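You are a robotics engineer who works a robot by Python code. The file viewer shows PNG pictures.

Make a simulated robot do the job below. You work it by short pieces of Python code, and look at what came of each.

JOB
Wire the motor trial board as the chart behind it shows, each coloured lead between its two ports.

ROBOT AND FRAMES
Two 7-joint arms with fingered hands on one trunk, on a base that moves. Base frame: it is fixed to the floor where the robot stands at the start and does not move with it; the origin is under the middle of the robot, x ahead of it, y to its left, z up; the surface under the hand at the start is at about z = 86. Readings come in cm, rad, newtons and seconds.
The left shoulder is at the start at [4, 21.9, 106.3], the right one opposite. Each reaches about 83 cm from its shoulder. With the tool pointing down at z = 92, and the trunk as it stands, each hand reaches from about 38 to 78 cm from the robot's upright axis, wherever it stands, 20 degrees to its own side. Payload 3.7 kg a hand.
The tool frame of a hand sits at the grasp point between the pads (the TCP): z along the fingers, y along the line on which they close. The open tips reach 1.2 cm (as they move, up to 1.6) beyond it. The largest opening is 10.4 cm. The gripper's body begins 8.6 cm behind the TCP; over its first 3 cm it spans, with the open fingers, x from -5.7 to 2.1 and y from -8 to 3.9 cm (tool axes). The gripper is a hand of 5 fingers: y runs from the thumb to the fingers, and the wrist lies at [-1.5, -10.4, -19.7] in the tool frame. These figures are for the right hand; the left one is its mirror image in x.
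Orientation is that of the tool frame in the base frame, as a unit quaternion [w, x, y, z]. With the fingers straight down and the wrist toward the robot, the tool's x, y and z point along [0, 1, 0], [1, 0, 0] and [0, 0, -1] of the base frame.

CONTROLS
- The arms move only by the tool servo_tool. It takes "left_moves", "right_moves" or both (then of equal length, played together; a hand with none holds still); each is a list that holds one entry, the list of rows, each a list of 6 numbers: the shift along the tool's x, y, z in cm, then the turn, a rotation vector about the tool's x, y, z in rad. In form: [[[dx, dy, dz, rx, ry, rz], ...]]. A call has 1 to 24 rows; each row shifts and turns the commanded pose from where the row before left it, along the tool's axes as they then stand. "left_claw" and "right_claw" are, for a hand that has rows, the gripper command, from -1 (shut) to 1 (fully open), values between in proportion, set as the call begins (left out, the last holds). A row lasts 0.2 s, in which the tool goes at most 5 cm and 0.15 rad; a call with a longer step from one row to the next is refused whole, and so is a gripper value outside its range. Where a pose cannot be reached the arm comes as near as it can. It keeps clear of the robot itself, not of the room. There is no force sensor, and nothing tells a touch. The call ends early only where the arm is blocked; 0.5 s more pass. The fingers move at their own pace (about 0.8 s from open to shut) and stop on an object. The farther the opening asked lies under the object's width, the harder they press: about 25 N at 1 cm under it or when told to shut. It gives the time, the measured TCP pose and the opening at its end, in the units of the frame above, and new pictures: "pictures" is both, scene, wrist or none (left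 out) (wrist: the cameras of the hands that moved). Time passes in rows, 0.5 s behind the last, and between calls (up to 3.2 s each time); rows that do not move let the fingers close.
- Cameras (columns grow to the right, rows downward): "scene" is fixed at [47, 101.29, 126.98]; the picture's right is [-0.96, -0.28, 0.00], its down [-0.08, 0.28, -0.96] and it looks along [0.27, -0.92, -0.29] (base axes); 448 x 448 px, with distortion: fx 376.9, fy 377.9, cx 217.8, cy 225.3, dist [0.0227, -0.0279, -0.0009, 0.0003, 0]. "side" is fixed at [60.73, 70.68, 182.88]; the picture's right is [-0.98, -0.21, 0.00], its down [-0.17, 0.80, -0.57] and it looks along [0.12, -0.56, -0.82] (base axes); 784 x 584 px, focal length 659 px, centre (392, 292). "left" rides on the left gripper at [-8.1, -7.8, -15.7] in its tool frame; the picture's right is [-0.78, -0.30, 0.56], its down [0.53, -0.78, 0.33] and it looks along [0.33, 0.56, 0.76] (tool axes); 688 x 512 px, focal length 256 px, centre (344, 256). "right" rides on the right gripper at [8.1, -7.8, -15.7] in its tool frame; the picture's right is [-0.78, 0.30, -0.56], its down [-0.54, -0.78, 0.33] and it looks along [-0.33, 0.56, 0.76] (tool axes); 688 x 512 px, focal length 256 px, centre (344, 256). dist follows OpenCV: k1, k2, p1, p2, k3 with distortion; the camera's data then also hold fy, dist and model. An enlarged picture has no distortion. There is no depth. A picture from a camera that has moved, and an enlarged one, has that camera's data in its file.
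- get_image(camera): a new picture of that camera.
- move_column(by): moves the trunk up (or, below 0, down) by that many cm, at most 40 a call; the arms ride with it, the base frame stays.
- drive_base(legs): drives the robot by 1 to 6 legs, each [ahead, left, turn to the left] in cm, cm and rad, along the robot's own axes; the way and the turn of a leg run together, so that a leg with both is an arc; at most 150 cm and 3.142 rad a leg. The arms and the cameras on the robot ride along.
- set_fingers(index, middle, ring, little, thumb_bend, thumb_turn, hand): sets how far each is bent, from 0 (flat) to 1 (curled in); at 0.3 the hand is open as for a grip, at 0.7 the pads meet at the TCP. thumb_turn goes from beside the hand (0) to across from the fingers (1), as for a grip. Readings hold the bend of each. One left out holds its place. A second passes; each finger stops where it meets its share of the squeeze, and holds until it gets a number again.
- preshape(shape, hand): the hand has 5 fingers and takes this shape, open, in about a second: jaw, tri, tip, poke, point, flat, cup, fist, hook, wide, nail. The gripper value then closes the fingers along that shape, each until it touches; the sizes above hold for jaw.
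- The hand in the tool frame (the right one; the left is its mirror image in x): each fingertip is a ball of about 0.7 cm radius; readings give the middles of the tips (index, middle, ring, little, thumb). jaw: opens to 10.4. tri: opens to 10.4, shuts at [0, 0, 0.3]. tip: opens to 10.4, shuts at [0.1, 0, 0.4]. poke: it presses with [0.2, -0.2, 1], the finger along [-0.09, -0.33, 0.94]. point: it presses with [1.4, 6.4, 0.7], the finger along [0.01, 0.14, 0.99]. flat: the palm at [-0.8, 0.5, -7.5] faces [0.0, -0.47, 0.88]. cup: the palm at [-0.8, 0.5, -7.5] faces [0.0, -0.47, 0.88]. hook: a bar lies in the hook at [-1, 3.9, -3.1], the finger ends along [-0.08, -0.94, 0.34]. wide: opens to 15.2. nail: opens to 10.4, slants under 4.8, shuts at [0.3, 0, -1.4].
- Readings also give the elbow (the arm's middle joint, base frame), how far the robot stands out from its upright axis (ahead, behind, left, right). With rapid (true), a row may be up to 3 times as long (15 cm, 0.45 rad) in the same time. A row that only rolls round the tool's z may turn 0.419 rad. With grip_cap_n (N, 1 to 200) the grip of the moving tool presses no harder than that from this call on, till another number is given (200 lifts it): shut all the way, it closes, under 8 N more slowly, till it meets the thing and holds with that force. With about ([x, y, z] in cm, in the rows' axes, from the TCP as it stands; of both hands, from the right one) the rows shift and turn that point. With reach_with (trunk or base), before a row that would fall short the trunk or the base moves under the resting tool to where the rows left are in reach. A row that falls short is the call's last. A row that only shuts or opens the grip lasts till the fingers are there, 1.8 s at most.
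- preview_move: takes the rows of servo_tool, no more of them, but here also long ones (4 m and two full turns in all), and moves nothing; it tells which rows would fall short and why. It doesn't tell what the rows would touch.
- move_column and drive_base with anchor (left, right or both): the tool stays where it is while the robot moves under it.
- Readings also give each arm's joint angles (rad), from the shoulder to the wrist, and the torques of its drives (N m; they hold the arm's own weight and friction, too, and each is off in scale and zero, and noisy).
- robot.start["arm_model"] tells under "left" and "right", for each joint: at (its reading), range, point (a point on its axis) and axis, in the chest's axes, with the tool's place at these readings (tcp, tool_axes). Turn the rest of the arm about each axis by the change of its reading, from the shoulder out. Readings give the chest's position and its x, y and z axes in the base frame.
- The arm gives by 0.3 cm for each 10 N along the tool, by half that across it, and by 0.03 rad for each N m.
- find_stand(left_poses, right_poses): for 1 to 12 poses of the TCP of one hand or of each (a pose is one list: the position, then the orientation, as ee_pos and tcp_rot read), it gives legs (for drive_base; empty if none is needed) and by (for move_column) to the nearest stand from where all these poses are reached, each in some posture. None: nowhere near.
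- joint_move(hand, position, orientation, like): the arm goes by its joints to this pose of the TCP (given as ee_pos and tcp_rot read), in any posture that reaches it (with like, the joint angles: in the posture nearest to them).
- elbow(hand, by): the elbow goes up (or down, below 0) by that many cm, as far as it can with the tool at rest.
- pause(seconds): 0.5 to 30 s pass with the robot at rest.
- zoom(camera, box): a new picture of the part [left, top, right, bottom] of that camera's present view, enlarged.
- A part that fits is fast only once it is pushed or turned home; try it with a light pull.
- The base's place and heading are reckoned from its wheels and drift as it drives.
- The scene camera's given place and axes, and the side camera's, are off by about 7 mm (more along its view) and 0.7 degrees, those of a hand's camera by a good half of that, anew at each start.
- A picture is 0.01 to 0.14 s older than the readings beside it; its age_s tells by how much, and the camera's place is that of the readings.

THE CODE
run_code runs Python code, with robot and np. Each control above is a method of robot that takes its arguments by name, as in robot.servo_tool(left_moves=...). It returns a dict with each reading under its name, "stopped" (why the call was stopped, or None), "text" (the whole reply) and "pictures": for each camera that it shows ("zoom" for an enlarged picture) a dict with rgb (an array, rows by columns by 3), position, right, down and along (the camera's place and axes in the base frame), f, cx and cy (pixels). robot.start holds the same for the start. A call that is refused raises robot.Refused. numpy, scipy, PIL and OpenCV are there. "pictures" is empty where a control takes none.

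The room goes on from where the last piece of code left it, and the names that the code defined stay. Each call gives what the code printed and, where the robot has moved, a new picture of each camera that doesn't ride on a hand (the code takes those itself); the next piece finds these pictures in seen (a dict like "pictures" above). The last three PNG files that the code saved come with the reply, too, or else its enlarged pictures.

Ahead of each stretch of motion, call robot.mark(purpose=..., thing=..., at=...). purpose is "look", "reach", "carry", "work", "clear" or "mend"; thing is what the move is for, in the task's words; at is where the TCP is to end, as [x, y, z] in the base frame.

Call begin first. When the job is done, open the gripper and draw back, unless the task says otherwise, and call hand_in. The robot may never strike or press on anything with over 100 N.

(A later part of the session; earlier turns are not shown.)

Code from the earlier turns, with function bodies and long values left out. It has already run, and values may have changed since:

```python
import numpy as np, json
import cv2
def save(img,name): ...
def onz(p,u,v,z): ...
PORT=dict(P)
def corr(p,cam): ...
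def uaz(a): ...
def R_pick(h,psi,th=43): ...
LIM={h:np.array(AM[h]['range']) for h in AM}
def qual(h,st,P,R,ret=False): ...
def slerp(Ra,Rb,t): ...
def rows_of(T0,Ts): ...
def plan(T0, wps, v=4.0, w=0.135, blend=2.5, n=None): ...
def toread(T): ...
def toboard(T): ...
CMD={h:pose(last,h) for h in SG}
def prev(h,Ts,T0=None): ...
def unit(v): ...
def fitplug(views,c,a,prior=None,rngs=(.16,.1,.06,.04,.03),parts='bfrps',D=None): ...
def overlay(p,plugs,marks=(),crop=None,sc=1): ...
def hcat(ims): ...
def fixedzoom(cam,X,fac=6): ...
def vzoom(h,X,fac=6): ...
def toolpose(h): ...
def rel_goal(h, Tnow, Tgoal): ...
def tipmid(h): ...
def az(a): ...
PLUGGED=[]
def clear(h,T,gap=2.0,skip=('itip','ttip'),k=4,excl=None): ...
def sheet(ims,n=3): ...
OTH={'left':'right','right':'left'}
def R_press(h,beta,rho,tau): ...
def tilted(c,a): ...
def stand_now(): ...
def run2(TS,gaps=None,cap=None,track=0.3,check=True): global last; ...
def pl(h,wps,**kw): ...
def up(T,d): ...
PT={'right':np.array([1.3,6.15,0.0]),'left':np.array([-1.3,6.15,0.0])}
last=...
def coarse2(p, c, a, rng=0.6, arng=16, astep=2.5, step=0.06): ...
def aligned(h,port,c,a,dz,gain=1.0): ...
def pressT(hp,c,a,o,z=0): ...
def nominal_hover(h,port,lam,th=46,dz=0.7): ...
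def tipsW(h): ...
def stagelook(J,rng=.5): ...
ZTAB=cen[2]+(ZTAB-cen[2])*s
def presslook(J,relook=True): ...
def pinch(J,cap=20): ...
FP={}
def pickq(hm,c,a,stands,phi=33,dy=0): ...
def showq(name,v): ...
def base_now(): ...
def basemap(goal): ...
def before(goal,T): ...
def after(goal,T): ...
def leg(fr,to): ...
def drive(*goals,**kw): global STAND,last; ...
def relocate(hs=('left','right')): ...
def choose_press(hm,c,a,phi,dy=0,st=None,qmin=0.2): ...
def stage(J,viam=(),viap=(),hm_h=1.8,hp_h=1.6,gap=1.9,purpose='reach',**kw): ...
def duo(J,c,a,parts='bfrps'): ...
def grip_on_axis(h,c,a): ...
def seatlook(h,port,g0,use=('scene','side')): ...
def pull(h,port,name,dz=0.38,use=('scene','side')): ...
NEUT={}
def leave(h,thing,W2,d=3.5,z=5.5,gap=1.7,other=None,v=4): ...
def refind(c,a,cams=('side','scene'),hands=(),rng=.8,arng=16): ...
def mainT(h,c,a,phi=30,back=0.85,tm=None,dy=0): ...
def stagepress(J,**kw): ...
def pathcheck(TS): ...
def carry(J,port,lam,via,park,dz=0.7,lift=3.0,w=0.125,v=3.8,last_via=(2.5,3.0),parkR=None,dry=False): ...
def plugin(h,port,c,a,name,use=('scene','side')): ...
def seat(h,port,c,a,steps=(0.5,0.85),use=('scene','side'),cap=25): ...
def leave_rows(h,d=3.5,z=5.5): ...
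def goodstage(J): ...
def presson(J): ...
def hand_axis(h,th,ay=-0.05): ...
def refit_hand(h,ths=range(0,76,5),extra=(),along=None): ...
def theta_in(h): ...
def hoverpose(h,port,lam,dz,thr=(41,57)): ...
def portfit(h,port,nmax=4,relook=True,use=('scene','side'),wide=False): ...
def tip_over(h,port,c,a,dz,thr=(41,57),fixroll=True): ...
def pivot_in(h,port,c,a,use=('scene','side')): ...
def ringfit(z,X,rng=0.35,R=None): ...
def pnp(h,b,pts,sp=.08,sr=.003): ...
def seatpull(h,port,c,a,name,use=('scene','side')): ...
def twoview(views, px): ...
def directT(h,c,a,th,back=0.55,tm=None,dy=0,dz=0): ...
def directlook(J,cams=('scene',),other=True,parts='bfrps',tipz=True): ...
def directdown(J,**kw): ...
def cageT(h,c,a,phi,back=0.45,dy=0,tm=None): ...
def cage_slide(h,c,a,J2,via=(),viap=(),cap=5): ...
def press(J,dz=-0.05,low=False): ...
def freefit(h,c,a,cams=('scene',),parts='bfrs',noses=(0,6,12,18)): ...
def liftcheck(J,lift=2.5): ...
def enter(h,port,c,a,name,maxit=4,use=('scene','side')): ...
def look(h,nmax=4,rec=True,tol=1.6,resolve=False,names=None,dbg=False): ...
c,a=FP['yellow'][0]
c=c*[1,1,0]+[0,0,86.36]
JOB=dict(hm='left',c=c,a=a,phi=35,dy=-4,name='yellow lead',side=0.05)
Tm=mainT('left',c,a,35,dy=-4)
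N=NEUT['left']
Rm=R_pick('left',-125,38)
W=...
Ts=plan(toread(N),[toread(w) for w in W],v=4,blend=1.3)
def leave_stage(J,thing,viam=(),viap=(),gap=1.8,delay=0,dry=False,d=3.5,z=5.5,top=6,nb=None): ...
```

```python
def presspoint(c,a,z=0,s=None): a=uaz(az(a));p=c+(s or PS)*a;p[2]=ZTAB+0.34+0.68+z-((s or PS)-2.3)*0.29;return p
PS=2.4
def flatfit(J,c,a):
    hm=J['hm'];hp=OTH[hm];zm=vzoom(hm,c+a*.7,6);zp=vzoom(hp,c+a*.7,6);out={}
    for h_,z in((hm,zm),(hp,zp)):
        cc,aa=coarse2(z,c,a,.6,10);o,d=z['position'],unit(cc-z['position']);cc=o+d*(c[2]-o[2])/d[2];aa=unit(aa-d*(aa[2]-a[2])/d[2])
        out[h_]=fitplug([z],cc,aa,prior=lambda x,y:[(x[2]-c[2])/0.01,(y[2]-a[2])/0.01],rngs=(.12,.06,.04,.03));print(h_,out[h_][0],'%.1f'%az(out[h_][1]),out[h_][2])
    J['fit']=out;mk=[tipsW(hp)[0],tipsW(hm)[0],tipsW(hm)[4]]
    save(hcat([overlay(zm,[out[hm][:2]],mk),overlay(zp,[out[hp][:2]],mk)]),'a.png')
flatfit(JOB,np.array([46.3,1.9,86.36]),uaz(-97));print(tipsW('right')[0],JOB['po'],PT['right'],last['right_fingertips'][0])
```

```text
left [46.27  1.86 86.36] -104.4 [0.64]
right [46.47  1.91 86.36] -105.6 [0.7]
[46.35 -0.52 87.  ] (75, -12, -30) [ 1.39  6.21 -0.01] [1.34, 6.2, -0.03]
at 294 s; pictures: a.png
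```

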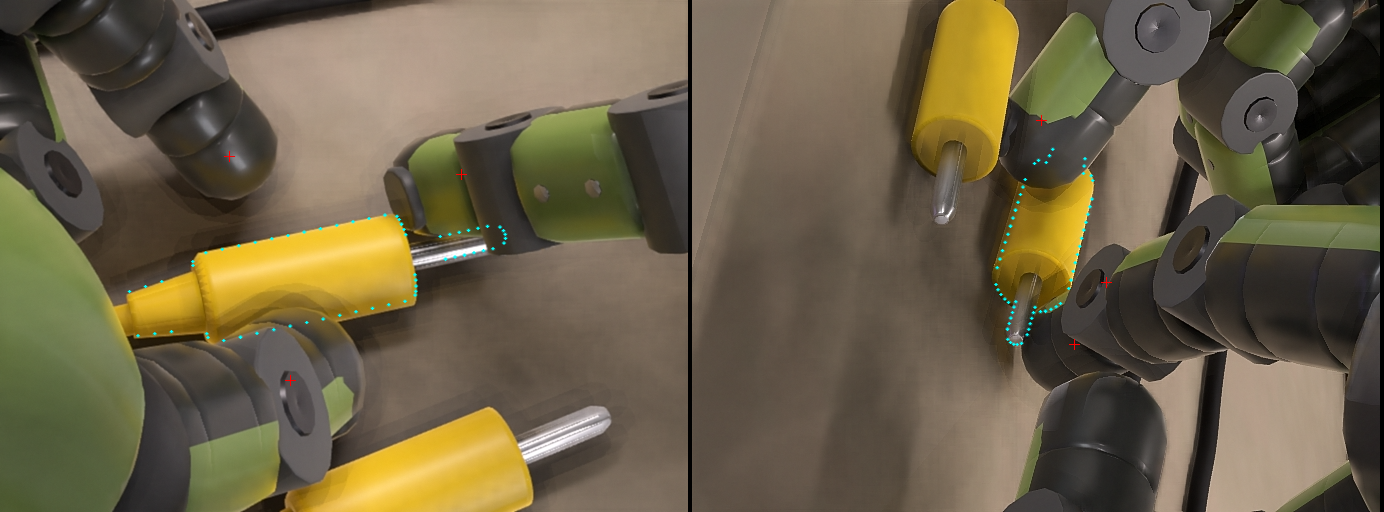

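```python
robot.mark(purpose='mend',thing='yellow lead',at=toboard(CMD['left'])[0].tolist())
Cp=toboard(CMD['right']);run2({'right':[toread(up(Cp,[-0.15,-0.15,0.7]))]},track=0,check=False)
look('right',1,rec=False);look('left',3);flatfit(JOB,np.array([46.4,1.85,86.36]),uaz(-100));im=cv2.imread('a.png')[...,::-1]
print(tipsW('right')[0]-presspoint(*JOB['fit']['right'][:2]))
```

```text
right t 295.0 at [46.32 -6.88 87.28] err [ 0.14 -0.11  0.04] [-0.06 -0.2  -0.23] gap 9.59 q [ 1.36  0.69 -2.    2.06 -2.74  0.29 -2.96] chest z 121.12
look right 0 -> 0 shift [-0.03 -0.12  0.  ] [0. 0. 0.] rms 0.00
look left 8 -> 8 shift [-0.06 -0.18 -0.09] [-0.01  0.02 -0.  ] rms 0.36
left [46.37  1.84 86.36] -103.0 [0.61]
right [46.37  1.83 86.37] -103.0 [0.56]
[ 0.25 -0.23  0.74]
at 295 s; pictures: scene, side, a.png
```

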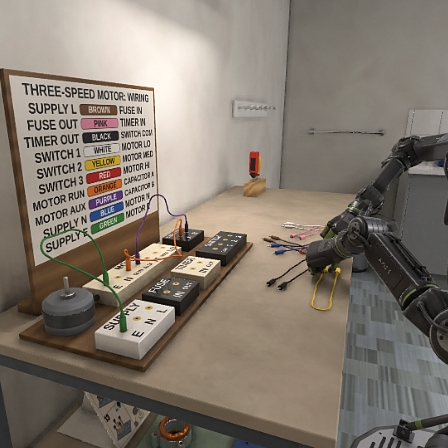

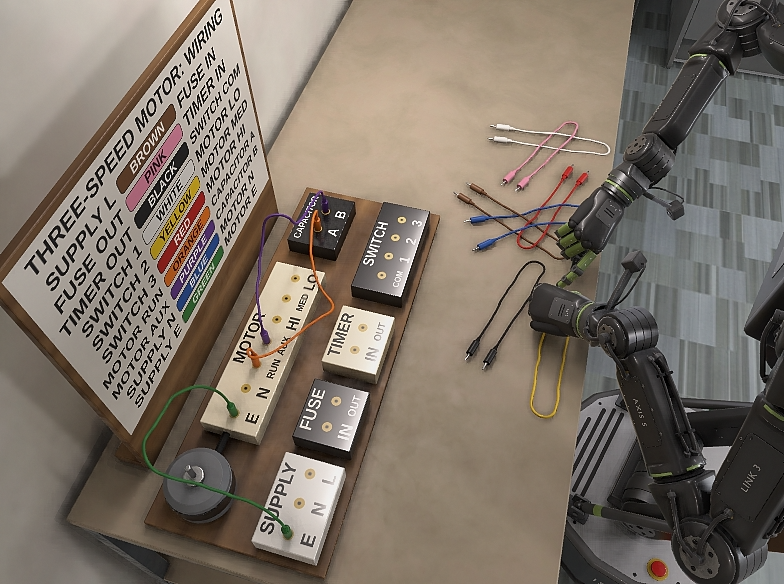

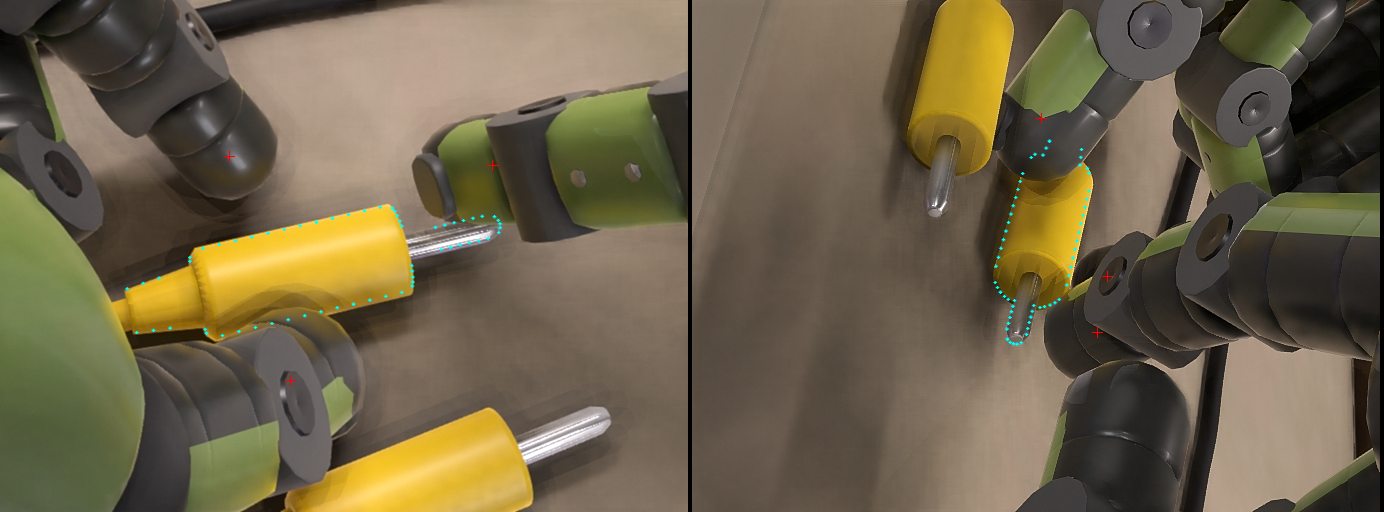

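```python
def press(J,dz=-0.17,low=False,bias=(0,0,0)):
    hm=J['hm'];hp=OTH[hm];cm,am,_=J['fit'][hm];cp,ap,_=J['fit'][hp]
    if np.linalg.norm(cp-cm)>0.5 or abs(ap@am)<0.99: print('fits differ');cp,ap=cm,am
    PT[hp]=0.6*PT[hp]+0.4*np.array(last[hp+'_fingertips'][0])
    Tm=mainT(hm,cm,am,J['phi'],tm=tipmid(hm),dy=J['dy']);Tm=up(Tm,Tm[1][:,1]*J.get('side',0));Tp=up(pressT(hp,0.65*cp+0.35*cm,unit(ap+am),J['po'],dz),bias)
    robot.mark(purpose='work',thing=J['name'],at=Tm[0].tolist())
    Tn=toolpose(hp);gm=rel_goal(hm,toolpose(hm),Tm);gp=rel_goal(hp,Tn,Tp);z0=Tn[0][2]-Tp[0][2]
    run2({hm:pl(hm,[up(gm,0.1)],n=4) if low else [toread(up(gm,d)) for d in(1.3,0.7,0.2,0)],hp:[toread(up(gp,d)) for d in(min(1.1,z0),0.6,0.2,0)]},track=0)
    J['tilt']=tilted(cm,am);return presslook(J)
JOB['dy']=0
press(JOB,low=True,bias=(-0.05,0,0))
```

```text
left t 296.0 at [46.35  2.7  87.36] err [-0.12 -0.06 -0.1 ] [0.17 0.12 0.25] gap 1.54 q [-0.17  0.57 -0.39  2.38  0.29 -1.1   1.08] chest z 120.98
right t 296.0 at [45.8  -6.47 86.57] err [-0.08  0.08  0.22] [ 0.66 -0.24 -0.06] gap 9.59 q [ 1.33  0.68 -1.99  2.05 -2.75  0.28 -2.96] chest z 120.98
look right 0 -> 0 shift [-0.03 -0.12  0.  ] [0. 0. 0.] rms 0.00
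look left 8 -> 8 shift [-0.12 -0.22 -0.02] [-0.01  0.   -0.08] rms 0.27
plug [46.33  1.86 86.72] az -100.9 [0.57] | axis - tips [-0.01  0.02 -0.08] along 0.51 yaw 1.7 presser [0.03 0.06 1.15]
at 296 s; pictures: scene, side, a.png
```

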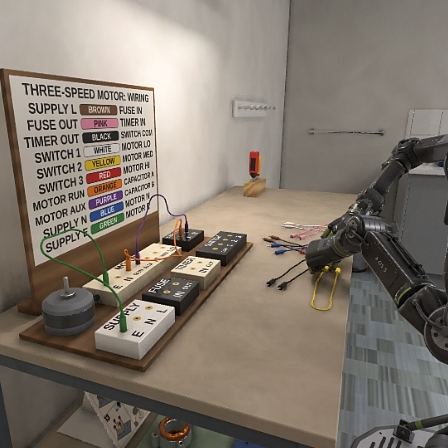

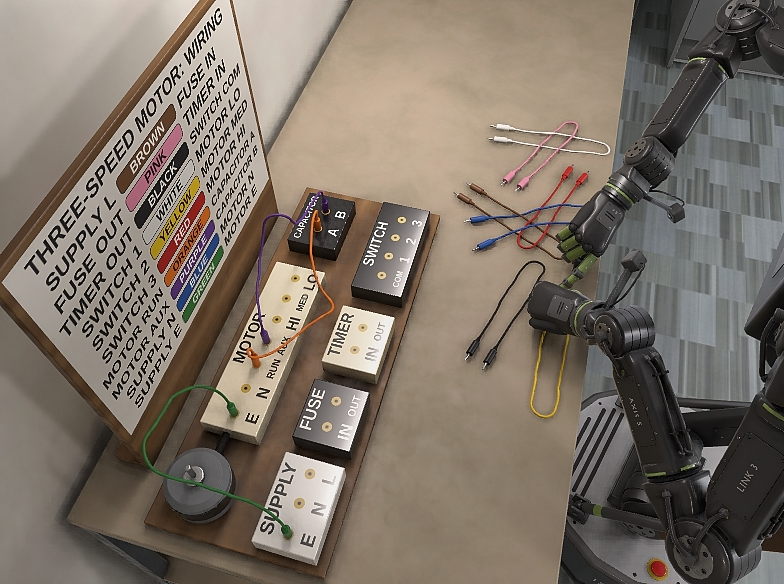

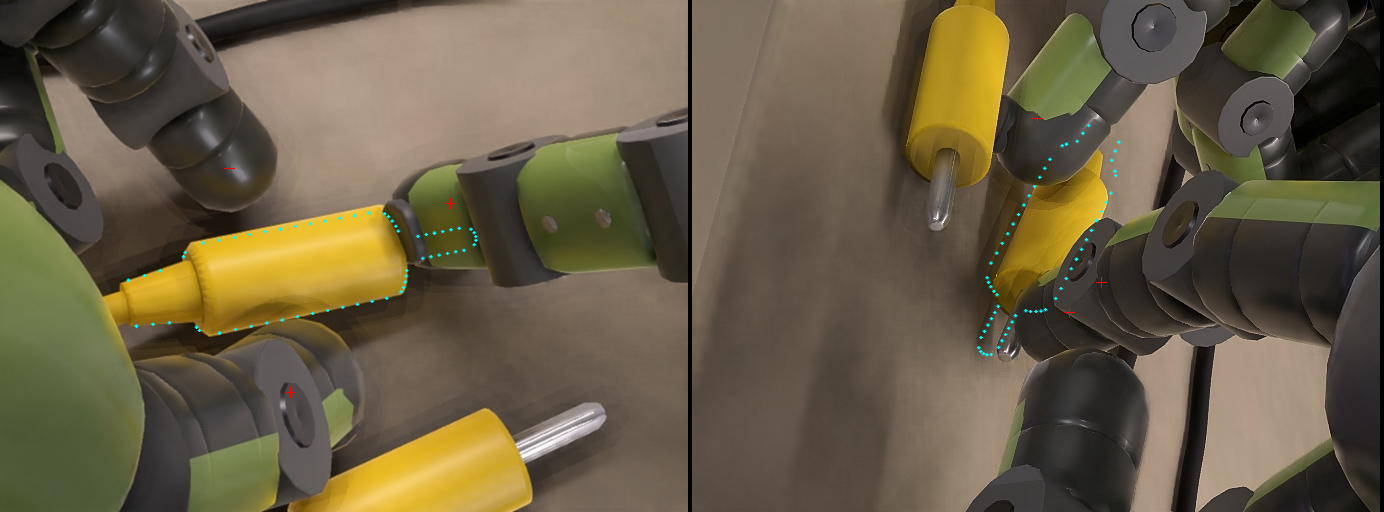

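```python
def duofit(J,parts='bfrps'):
    hm=J['hm'];hp=OTH[hm];c,a=J['tilt'];zm=vzoom(hm,c+a*.7,6);zp=vzoom(hp,c+a*.7,6);o=zm['position'];d=unit(c-o);res=[]
    for s in(-.45,-.3,-.15,0,.15,.3):
        for dn in(-6,0,5):
            aa=unit(a+d*np.radians(dn));res.append(fitplug([zm,zp],c+s*d,aa,parts=parts,rngs=(.06,.04,.03)))
    cc,aa,inl=max(res,key=lambda r:r[2].sum());T=toolpose(hm);g=T[0]+T[1]@tipmid(hm);e=cc-g
    print(cc,'az %.1f nose %.1f'%(az(aa),-np.degrees(np.arcsin(aa[2]))),inl,'axis-tips',e-(e@aa)*aa,'along %.2f'%(e@aa),'rim z %.2f'%((cc+1.35*aa)[2]-.56*np.sqrt(1-aa[2]**2)-ZTAB))
    mk=[tipsW(hp)[0],tipsW(hm)[0],tipsW(hm)[4]];save(hcat([overlay(zm,[(cc,aa)],mk),overlay(zp,[(cc,aa)],mk)]),'a.png');return cc,aa
cc,aa=duofit(JOB)
```

```text
[46.34  1.85 86.69] az -99.7 nose 19.1 [0.54 0.26] axis-tips [-0.01  0.03 -0.08] along 0.52 rim z -0.08
at 296 s; pictures: a.png
```

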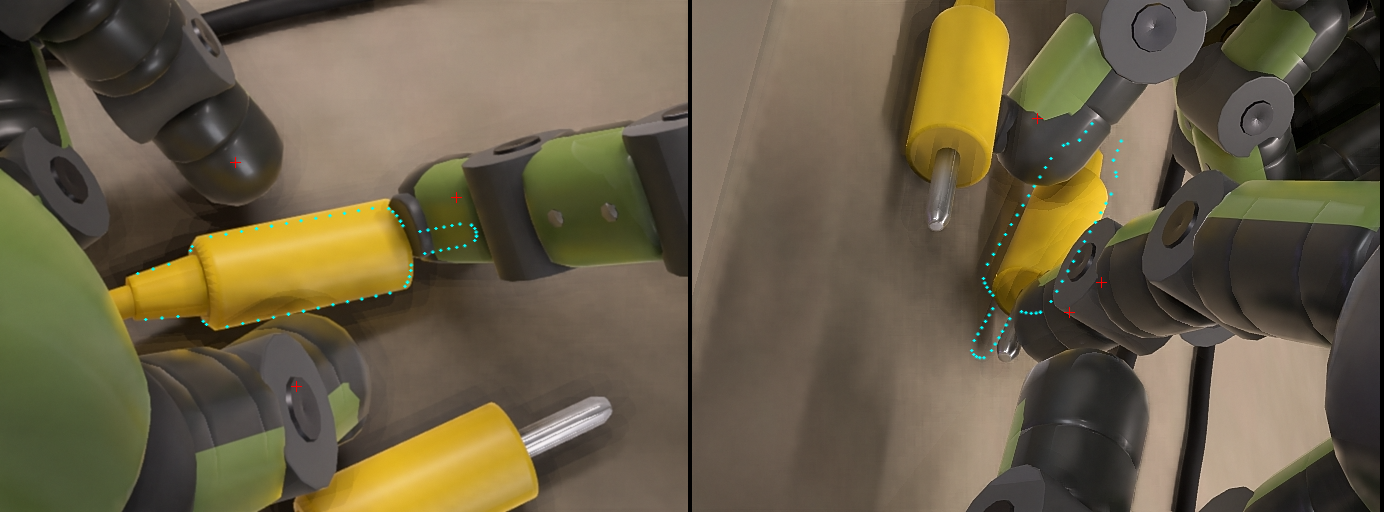

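```python
h='left';port='SW_2'
def nudge(J,want=0.07):
    hm=J['hm'];c,a=J['tilt'];n=unit(np.array([0,0,1.])-a*a[2]);v=J['off']@n;lat=J['off']-v*n;d=n*(v-want)*(1.2 if v<want else 1)+lat*(np.linalg.norm(lat)>0.2)+a*np.clip(J['along']-0.6,-0.3,0.3)*0.7
    if -0.02<v<0.19 and np.linalg.norm(lat)<0.3: return False
    run2({hm:[toread(up(toboard(CMD[hm]),d))]},track=0,check=False);presslook(J);return True
nudge(JOB);v=JOB['off'][2]
if -0.03<v<0.2:
    pinch(JOB);ok,im0=liftcheck(JOB,2.0);save(im0,'a.png')
    C=toboard(CMD[h]);H=hoverpose(h,port,190,1.0)
    if ok and carry(JOB,port,190,via=[((54,5,97),0.3),((63,2,101),0.65)],park=[2,-14,9],lift=0,dz=1.0):
        c,a,im=portfit(h,port);save(sheet([im0,im],1),'a.png')
```

```text
left t 296.5 at [46.42  2.74 87.23] err [-0.08 -0.13 -0.07] [0.17 0.12 0.25] gap 1.54 q [-0.17  0.57 -0.39  2.38  0.29 -1.09  1.08] chest z 120.98
look right 0 -> 0 shift [-0.03 -0.12  0.  ] [0. 0. 0.] rms 0.00
look left 8 -> 8 shift [ 0.08 -0.18  0.04] [-0.07 -0.05  0.03] rms 0.45
plug [46.33  1.86 86.72] az -101.2 [0.55] | axis - tips [-0.03 -0.02  0.08] along 0.53 yaw 1.5 presser [0.06 0.01 0.97]
left t 297.9 at [46.47  2.75 87.23] err [-0.03 -0.12 -0.07] [0.09 0.1  0.43] gap 0.43 q [-0.17  0.57 -0.39  2.38  0.29 -1.09  1.08] chest z 120.98
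tips [-0.24  0.86  0.48] [ 0.06 -1.04  0.25] apart 1.94
left t 299.0 at [46.6   2.77 89.33] err [ 0.1  -0.1   0.03] [0.17 0.17 0.4 ] gap 0.36 q [-0.13  0.57 -0.38  2.43  0.32 -1.17  1.09] chest z 121.2
right t 299.0 at [45.56 -8.57 89.74] err [-0.    0.12 -0.11] [ 0.05 -0.06  0.03] gap 0.0 q [ 1.49  0.74 -2.07  2.12 -2.66  0.25 -2.96] chest z 121.2
tips [-0.13  0.99  0.46] [ 0.09 -1.2   0.22] apart 2.21
in hand [-0.43 -0.01  0.8 ] [-0.62 -0.04  0.79] th 52 along 0.61 [0.72]
clear at seat [(1.13, 'ttip', 'SW_3'), (1.26, 'itip', 'SW_3'), (2.19, 'iDIP', 'SW_3')] q 1.02
rows 16
  hands apart min [11.   5.7] at [0 0] room {'left': ((3.53, 'ttip', 'SW_3'), 15), 'right': ((5.73, 'tIP', 'table'), 0)}
PREVIEW right hand would fall short: row 5, 6 (row 5: joint 3, 5 at its end (1 is at the shoulder); short by 1.2 cm and 0.0 rad; another posture of the arm reaches the last pose; with reach_with the robot looks for a place from which the rows are in reach)
left fingertips at the last pose, as now bent (base frame): [[76.0, -3.6, 94.6], [72.6, -2.7, 100.1], [73.4, -2.4, 101.8], [74.0, -2.1, 102.9], [75.7, -1.4, 94.9]]
right fingertips at the last pose, as now bent (base frame): [[47.3, -16.3, 99.2], [45.3, -24.0, 104.0], [46.3, -24.5, 105.2], [47.1, -24.9, 106.2], [45.2, -19.5, 100.8]]
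at 299 s; pictures: scene, side, a.png
```

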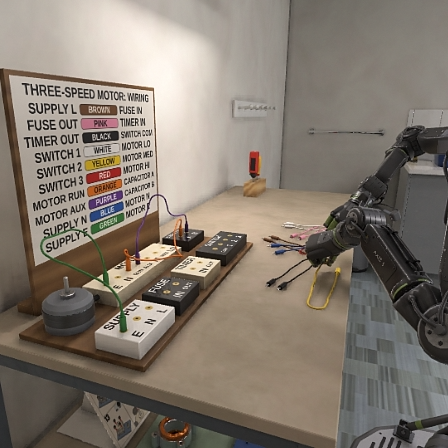

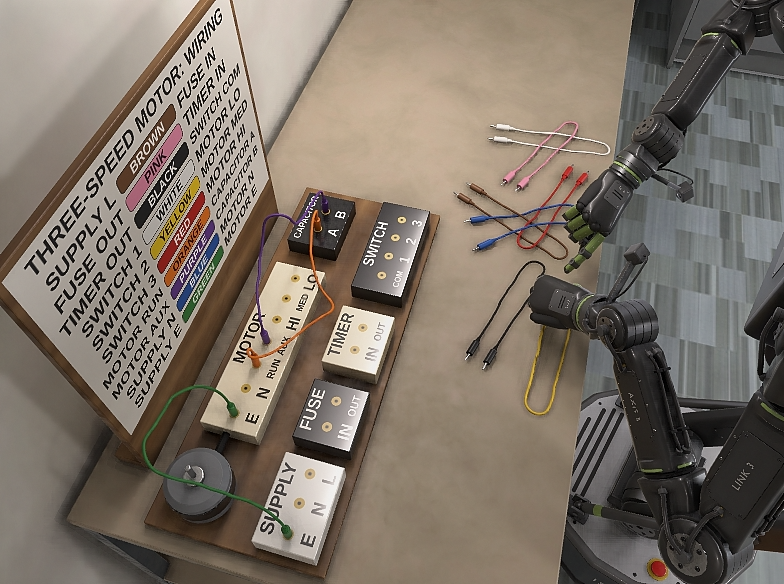

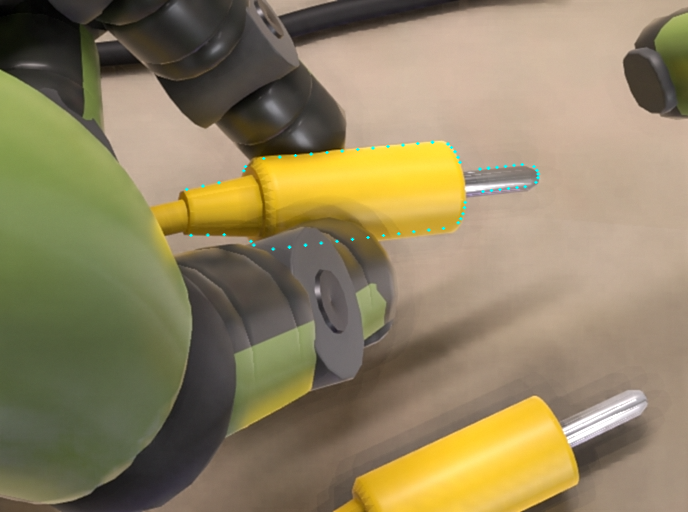

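```python
if carry(JOB,port,190,via=[((54,5,97),0.3),((63,2,101),0.65)],park=[0,-9,5],parkR=R_press('right',55,-12,-15),lift=0,dz=1.0):
    c,a,im=portfit(h,port);save(im,'a.png')
```

```text
clear at seat [(1.15, 'ttip', 'SW_3'), (1.25, 'itip', 'SW_3'), (2.17, 'iDIP', 'SW_3')] q 1.03
rows 16
  hands apart min [10.8  5.4] at [0 0] room {'left': ((3.54, 'ttip', 'SW_3'), 15), 'right': ((5.59, 'tIP', 'table'), 0)}
left t 303.4 at [75.67 -2.81 95.  ] err [ 0.06 -0.15 -0.12] [-0.12 -0.06  0.03] gap 0.41 q [ 0.92  0.54 -0.89  1.55  0.62 -0.98 -0.43] chest z 121.14
right t 303.4 at [ 45.65 -17.59  94.64] err [ 0.04  0.1  -0.22] [ 0.09 -0.25 -0.25] gap 0.0 q [ 1.91  0.88 -2.34  2.15 -2.24  0.18 -2.85] chest z 121.14
tips [-0.13  0.99  0.46] [-0.27 -1.05  0.29] apart 2.05
look left 4 -> 4 shift [-0.13 -0.11  0.02] [-0.01  0.02  0.04] rms 0.45
in hand [-0.47  0.06  0.79] [-0.65  0.01  0.76] th 49 off [0.05 0.08 0.04] along 0.49 [0.79 0.75 0.59] 
 tip-port [-0.09 -0.38  0.76] axis [-0.04 -0.03 -1.  ]
at 304 s; pictures: scene, side, a.png
```

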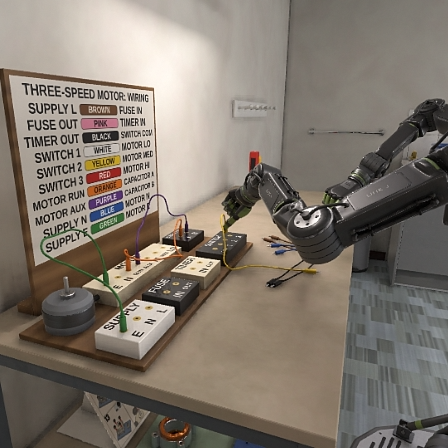

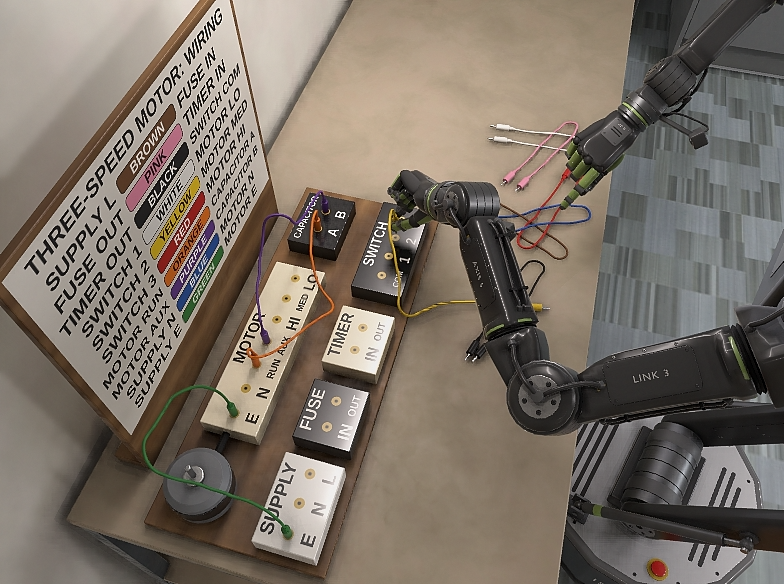

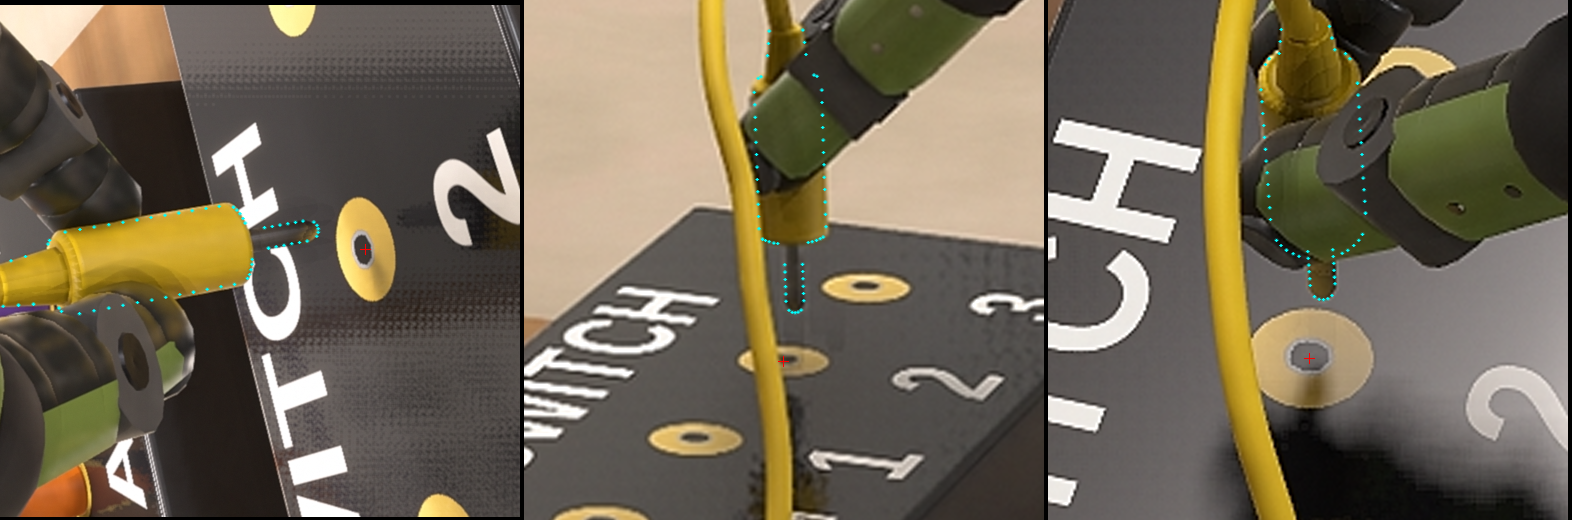

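```python
ok,c,a=plugin(h,port,c,a,'yellow lead')
X=np.array([54,6,87.]);save(hcat([fixedzoom('side',X,4)['rgb'],fixedzoom('scene',X,4)['rgb']]),'b.png')
```

```text
left t 304.3 at [75.68 -2.34 94.54] err [-0.03 -0.01  0.01] [-0.08 -0.04  0.02] gap 0.57 q [ 0.91  0.55 -0.89  1.55  0.62 -0.97 -0.44] chest z 121.14
look left 3 -> 4 shift [ 0.05 -0.07  0.07] [-0.06 -0.02  0.08] rms 0.60
in hand [-0.46  0.05  0.8 ] [-0.65 -0.01  0.76] th 50 off [0.   0.12 0.  ] along 0.62 [0.77 0.74 0.56] 
 tip-port [0.   0.04 0.2 ] axis [-0.04 -0.02 -1.  ]
left t 305.2 at [75.72 -2.4  94.06] err [ 0.01 -0.04  0.19] [-0.25 -0.2   0.21] gap 0.56 q [ 0.9   0.55 -0.9   1.54  0.62 -0.96 -0.44] chest z 121.13
look left 3 -> 4 shift [-0.03 -0.19  0.01] [-0.06  0.01  0.02] rms 0.40
in hand [-0.29  0.02  0.76] [-0.64 -0.14  0.75] th 49 off [0.01 0.18 0.04] along 0.59 [0.72 0.67 0.69] 
 tip-port [ 0.01  0.3  -0.03] axis [-0.06  0.11 -0.99]
entered False gap 9.00 ['CAP_B', 'M_AUX', 'M_RUN', 'CAP_A', 'SUP_E', 'M_E']
at 305 s; pictures: scene, side, a.png, b.png
```

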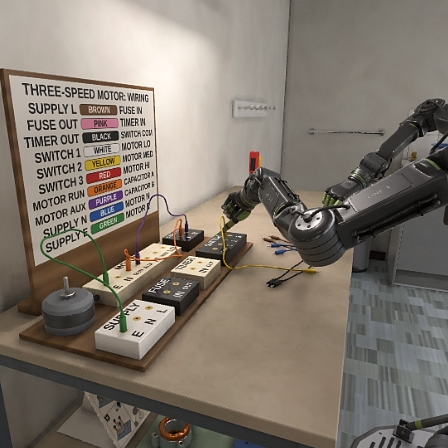

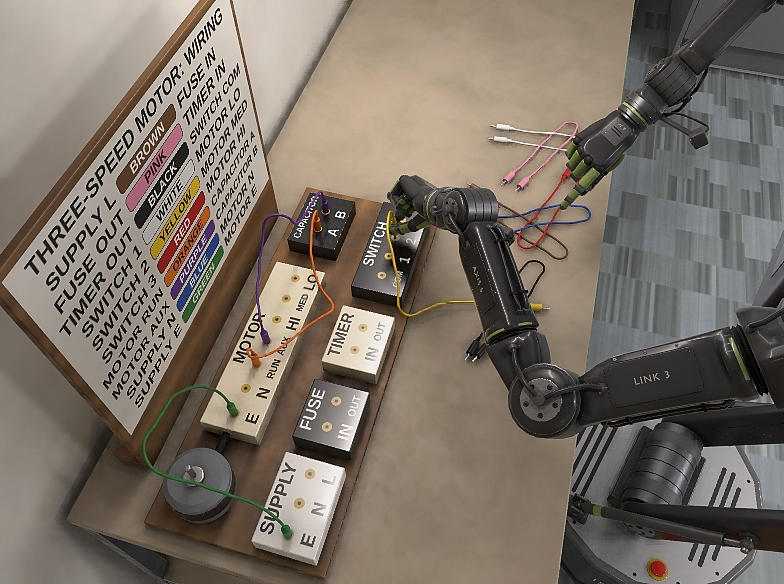

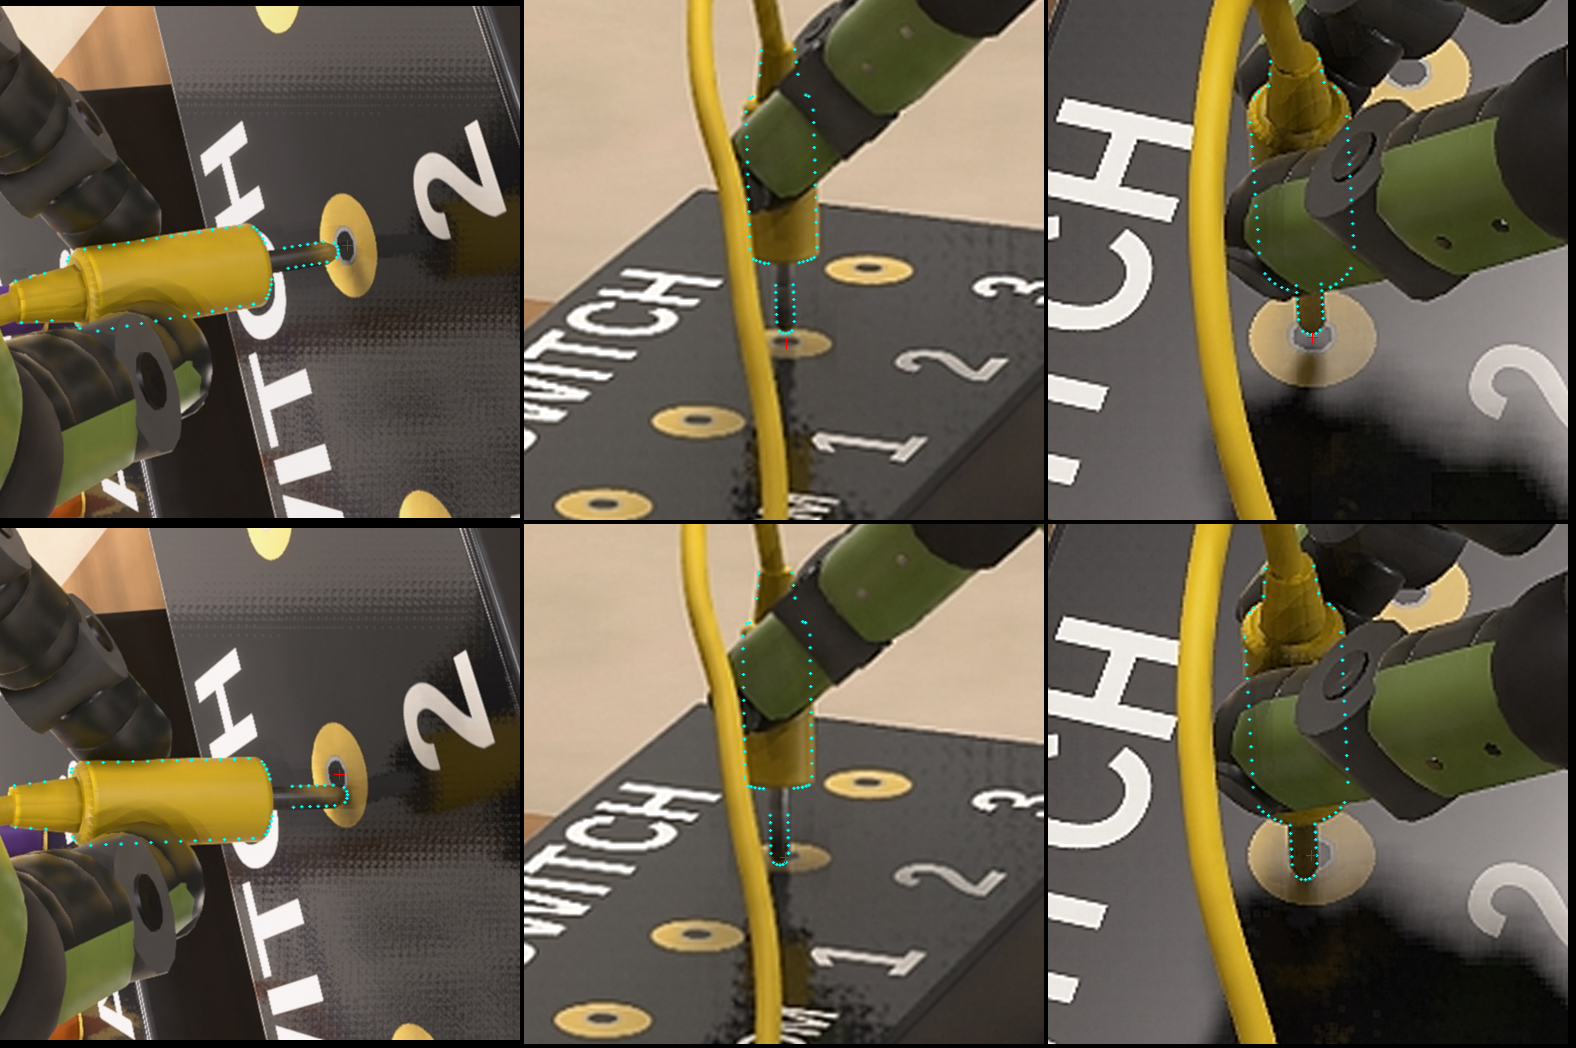

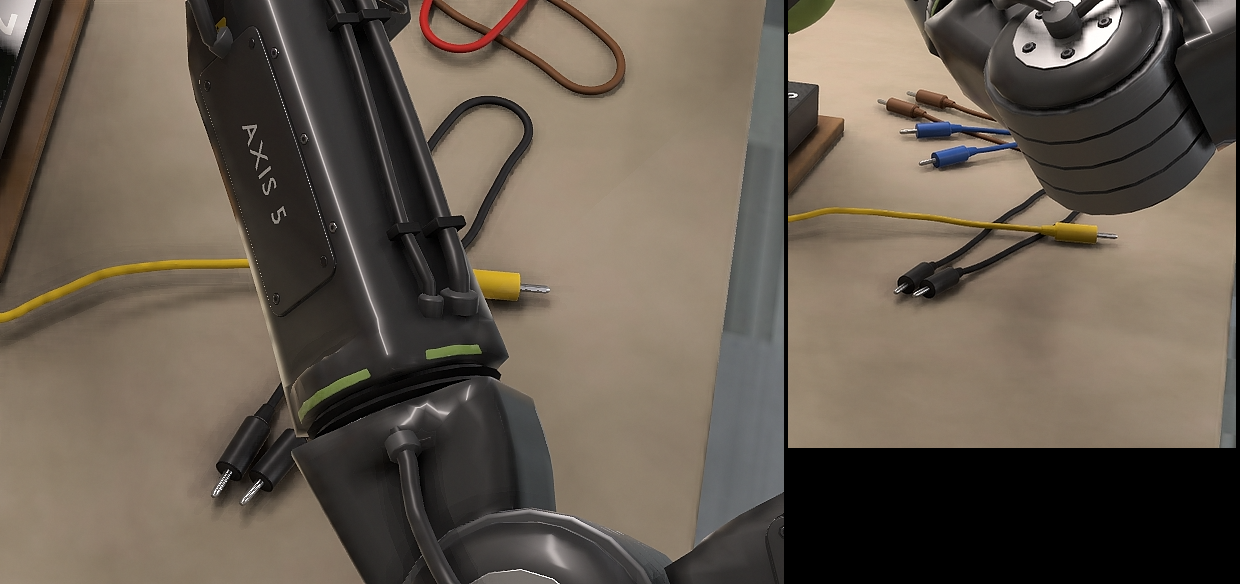

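```python
print(last['left_fingertips'][0],last['left_fingertips'][4],last['left_bend'])
def enter(h,port,c,a,name,maxit=4,use=('scene','side'),rot=6.0):
    robot.mark(purpose='work',thing=name+' into '+port,at=(PORT[port]+[0,0,2]).tolist());ims=[]
    for it in range(maxit+1):
        e=c+2.75*a-PORT[port];tilt=np.degrees(np.arccos(-a[2]))
        if np.linalg.norm(e[:2])<0.125 and tilt<10 and 0.03<e[2]<0.5: break
        if it==maxit or tilt>25 or np.linalg.norm(e[:2])>1.8: print('not aligned');return None,c,a,ims
        turn=tilt>(rot if it==0 else 9.5)
        A=aligned(h,port,c,a,0.3 if turn or np.linalg.norm(e[:2])>.5 else 0.2,gain=0.8 if turn else 0)
        if it>0 and not turn: A=up(A,e*[.2,.2,0])
        pre=[toread(up(toboard(CMD[h]),A[0][2]-toboard(CMD[h])[0][2]))] if e[2]<0.05 else []
        if not run2({h:pre+pl(h,[A],v=1.5,w=0.08)},track=0,check=False): return None,c,a,ims
        c,a,im=portfit(h,port,3,use=use);ims.append(im)
    C=toboard(CMD[h]);d=-e*[1,1,0]*0.7
    run2({h:[toread(up(C,d+[0,0,-e[2]*.8])),toread(up(C,d+a*[.2,.2,0]+[0,0,-e[2]-0.45]))]},track=0,check=False)
    c,a,im=portfit(h,port,3,use=use);ims.append(im);e=c+2.75*a-PORT[port]
    return bool(e[2]<-0.17 and np.linalg.norm(e[:2])<0.18),c,a,ims
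def plugin(h,port,c,a,name,use=('scene','side'),rot=6.0):
    ok,c,a,ims=enter(h,port,c,a,name,use=use,rot=rot);gap=9
    if ok:
        gap,c,a,im2=seat(h,port,c,a,use=use);ims+=im2
        if gap<0.07:
            gap,im=pull(h,port,name,use=use);ims.append(im)
    if ims: save(sheet(ims[-3:] if gap>=0.1 else ims[-1:],1),'a.png')
    print('entered',ok,'gap %.2f'%gap,PLUGGED);return gap<0.1,c,a
C=toboard(CMD[h]);CMD[h]=CMD[h]
e=c+2.75*a-PORT[port];c=c+[0,0,-0.15]   # the arm is pressed down by about that much
ok,c,a=plugin(h,port,c,a,'yellow lead',rot=9.5)
```

```text
[-0.08, 0.97, 0.38] [0.25, -1.13, 0.19] [0.66, 1.0, 1.0, 1.0, 0.67, 1.0]
left t 306.1 at [75.75 -2.65 94.22] err [ 0.06  0.01 -0.03] [-0.16 -0.04  0.24] gap 0.26 q [ 0.91  0.54 -0.9   1.54  0.62 -0.97 -0.44] chest z 121.13
look left 3 -> 4 shift [ 0.02 -0.16  0.1 ] [-0.09 -0.01  0.04] rms 0.51
in hand [-0.38  0.03  0.84] [-0.64 -0.13  0.76] th 50 off [-0.08  0.2  -0.03] along 0.56 [0.8  0.66 0.75] 
 tip-port [0.09 0.09 0.06] axis [-0.05  0.11 -0.99]
left t 307.0 at [75.65 -2.69 94.29] err [ 0.03  0.04 -0.1 ] [-0.16 -0.04  0.24] gap 0.36 q [ 0.91  0.54 -0.9   1.54  0.61 -0.97 -0.43] chest z 121.1
look left 3 -> 4 shift [-0.06 -0.12 -0.08] [-0.04  0.02  0.06] rms 0.61
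in hand [-0.4   0.04  0.82] [-0.64 -0.11  0.76] th 50 off [-0.08  0.13 -0.05] along 0.53 [0.74 0.7  0.7 ] 
 tip-port [-0.1  -0.12  0.12] axis [-0.05  0.08 -1.  ]
left t 307.5 at [75.67 -2.66 94.47] err [-0.03 -0.02 -0.  ] [-0.16 -0.04  0.24] gap 0.36 q [ 0.92  0.54 -0.9   1.54  0.62 -0.97 -0.43] chest z 121.1
look left 4 -> 4 shift [-0.04 -0.19  0.09] [-0.06  0.    0.04] rms 0.45
in hand [-0.41  0.04  0.83] [-0.65 -0.11  0.76] th 49 off [-0.08  0.13 -0.05] along 0.54 [0.7  0.54 0.69] 
 tip-port [-0.03 -0.08  0.27] axis [-0.06  0.08 -1.  ]
left t 308.5 at [75.63 -2.67 93.83] err [-0.08 -0.11  0.08] [-0.16 -0.04  0.24] gap 0.38 q [ 0.9   0.54 -0.9   1.54  0.61 -0.96 -0.43] chest z 121.1
look left 3 -> 4 shift [ 0.03 -0.18 -0.03] [-0.05 -0.    0.01] rms 0.48
in hand [-0.37  0.06  0.82] [-0.63 -0.1   0.77] th 50 off [-0.1   0.16 -0.06] along 0.58 [0.72 0.59 0.66] 
 tip-port [ 0.01 -0.01 -0.32] axis [-0.04  0.07 -1.  ]
left t 309.6 at [75.61 -2.51 93.08] err [ 0.05 -0.31  0.9 ] [-0.47 -0.55 -0.13] gap 0.32 q [ 0.88  0.55 -0.9   1.53  0.6  -0.92 -0.44] chest z 121.02
look left 3 -> 4 shift [-0.11 -0.08 -0.04] [-0.01  0.02 -0.02] rms 0.81
  gap 0.55 top leans [ 2.6 -4.2] [0.77 0.61 0.61] off [-0.05 -0.16 -0.01] along 0.45 read-cmd [ 0.04 -0.31  0.9 ] fgap 0.32
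  force [ 1.46 -1.27 11.68]
left t 310.6 at [75.35 -2.4  92.27] err [-0.02 -0.54  0.94] [-0.64 -0.71 -0.3 ] gap 0.32 q [ 0.86  0.55 -0.9   1.53  0.59 -0.9  -0.44] chest z 121.01
look left 3 -> 5 shift [ 0.21 -0.1   0.11] [ 0.13 -0.08  0.39] rms 1.09
  gap 0.03 top leans [ 1.1 -3.5] [0.59 0.68 0.57] off [ 0.02 -0.1  -0.01] along 0.31 read-cmd [-0.02 -0.54  0.94] fgap 0.32
  force [ 4.72 -4.01 13.59]
left t 311.7 at [75.6  -2.24 92.59] err [ 0.17  0.05 -0.21] [ 0.16  0.13 -0.02] gap 0.3 q [ 0.88  0.55 -0.9   1.54  0.6  -0.94 -0.44] chest z 121.05
look left 3 -> 5 shift [-0.04 -0.24  0.07] [ 0.2  -0.03  0.4 ] rms 1.01
  gap 0.03 top leans [-1.1  1. ] [0.75 0.5  0.59] off [ 0.   -0.12  0.  ] along 0.40 read-cmd [ 0.17  0.05 -0.21] fgap 0.3
entered True gap 0.03 ['CAP_B', 'M_AUX', 'M_RUN', 'CAP_A', 'SUP_E', 'M_E', 'SW_2']
at 312 s; pictures: scene, side, a.png
```

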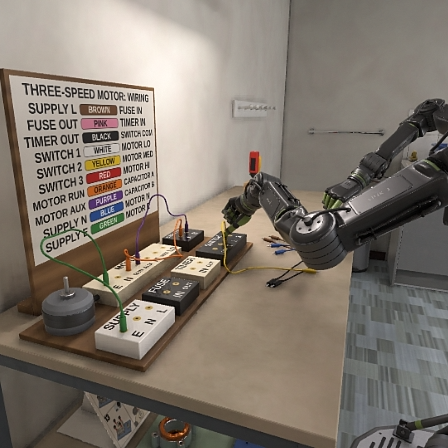

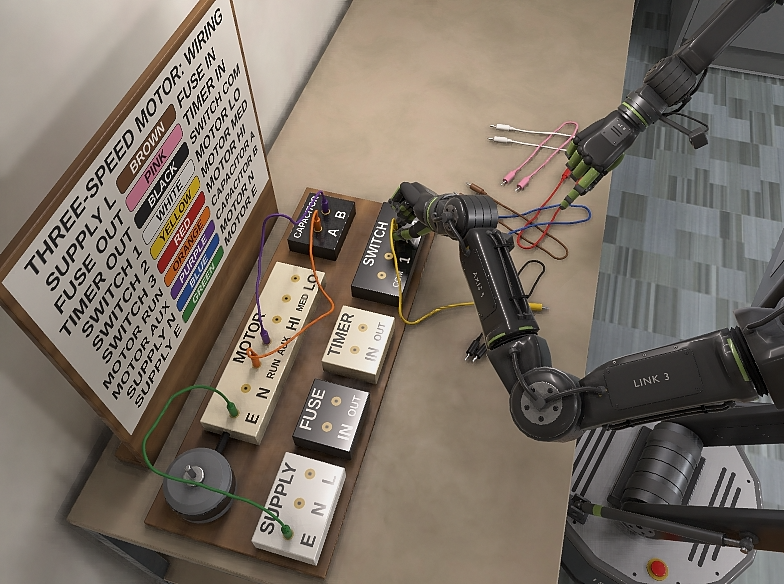

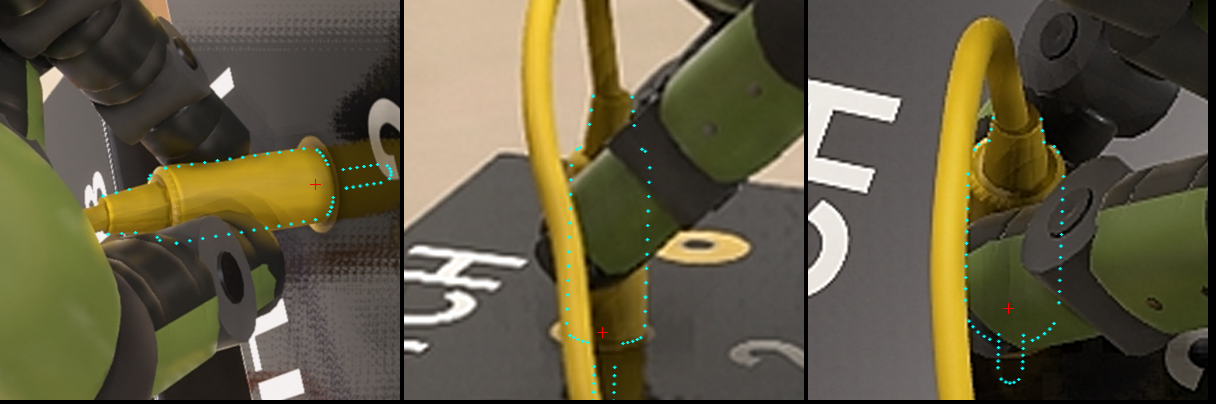

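```python
S_=corr(robot.get_image(camera='side')['pictures']['side'],'side');p1=onz(S_,534,307,86.4);p2=onz(S_,549,308,86.4);print(p1,az(p2-p1))
c,a,im=refind(p1,unit(p2-p1),cams=('side',),hands=('right',));save(im,'a.png')
JOB=dict(hm='left',c=c,a=a,phi=32,dy=0,name='yellow lead, second plug');JOB['po']=choose_press('left',c,a,32)
for lam in(180,190,200):
    G=nominal_hover('left','M_MED',lam,48,-3);print(lam,'%.2f'%qual('left',stand_now(),*G),clear('left',up(G,1.5),1.2,k=2))
```

```text
[50.06  4.2  86.4 ] -172.65911549303866
look right 0 -> 0 shift [-0.03 -0.12  0.  ] [0. 0. 0.] rms 0.00
plug [50.29  4.17 86.44] -173.4 -0.02 [0.72 0.46]
main q 0.88 [(np.float64(1.09), (60, -12, -15), np.float64(0.49), np.float64(0.66)), (np.float64(1.08), (45, -12, 0), np.float64(0.46), np.float64(0.68)), (np.float64(1.07), (60, -12, -30), np.float64(0.4), np.float64(0.71)), (np.float64(1.06), (45, -12, -15), np.float64(0.37), np.float64(0.71))]
180 0.31 [(0.81, 'ttip', 'M_LO'), (0.87, 'itip', 'M_LO')]
190 0.47 [(0.81, 'ttip', 'M_LO'), (0.87, 'itip', 'M_LO')]
200 0.56 [(0.81, 'ttip', 'M_LO'), (0.87, 'itip', 'M_LO')]
at 312 s; pictures: a.png
```

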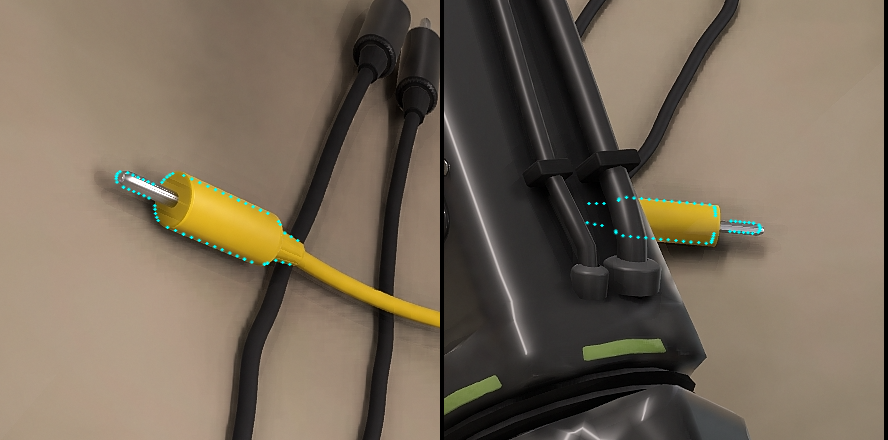

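```python
JOB['c']=np.r_[c[:2],86.47];JOB['a']=unit(uaz(az(a))+[0,0,-0.09])
if leave_stage(JOB,'yellow lead',viam=[((60,2,99),0.55)],gap=1.8) and goodstage(JOB): presson(JOB)
```

```text
hands apart min [6.3 1.8] at [13 14] room {'left': ((-0.1, 'itip', 'plug SW_2'), 0), 'right': ((3.22, 'tIP', 'table'), 14)}
left t 315.7 at [50.88  4.41 88.92] err [-0.01  0.12 -0.07] [ 0.17 -0.11  0.18] gap 1.61 q [ 0.55  0.7  -0.61  1.69  1.61 -1.4  -0.33] chest z 121.1
right t 315.7 at [46.05 -2.09 87.52] err [-0.09  0.02 -0.11] [-0.15  0.08 -0.21] gap 0.0 q [ 1.33  0.53 -1.92  2.07 -2.68  0.56 -2.57] chest z 121.1
look right 0 -> 0 shift [-0.03 -0.12  0.  ] [0. 0. 0.] rms 0.00
look left 1 -> 1 shift [-0.08 -0.24  0.01] [ 0.01  0.05 -0.14] rms 0.53
left [50.16  4.16 86.47] -172.4 [0.51]
right [50.28  4.1  86.47] -178.0 [0.38]
left t 317.7 at [50.84  4.38 87.23] err [ 0.11 -0.02  0.02] [0.22 0.14 0.14] gap 1.9 q [ 0.53  0.69 -0.62  1.66  1.6  -1.38 -0.36] chest z 121.1
right t 317.7 at [46.1  -1.92 85.93] err [0.01 0.06 0.1 ] [ 0.25  0.08 -0.09] gap 9.59 q [ 1.29  0.52 -1.92  2.03 -2.71  0.52 -2.58] chest z 121.1
look right 0 -> 0 shift [-0.03 -0.12  0.  ] [0. 0. 0.] rms 0.00
look left 1 -> 1 shift [ 0.06 -0.13  0.09] [-0.02 -0.05  0.07] rms 0.32
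plug [50.09  4.3  86.72] az -172.9 [0.64] | axis - tips [-0.08  0.17  0.21] along 0.75 yaw -0.2 presser [-0.1   0.06  0.75]
at 318 s; pictures: scene, side, a.png
```

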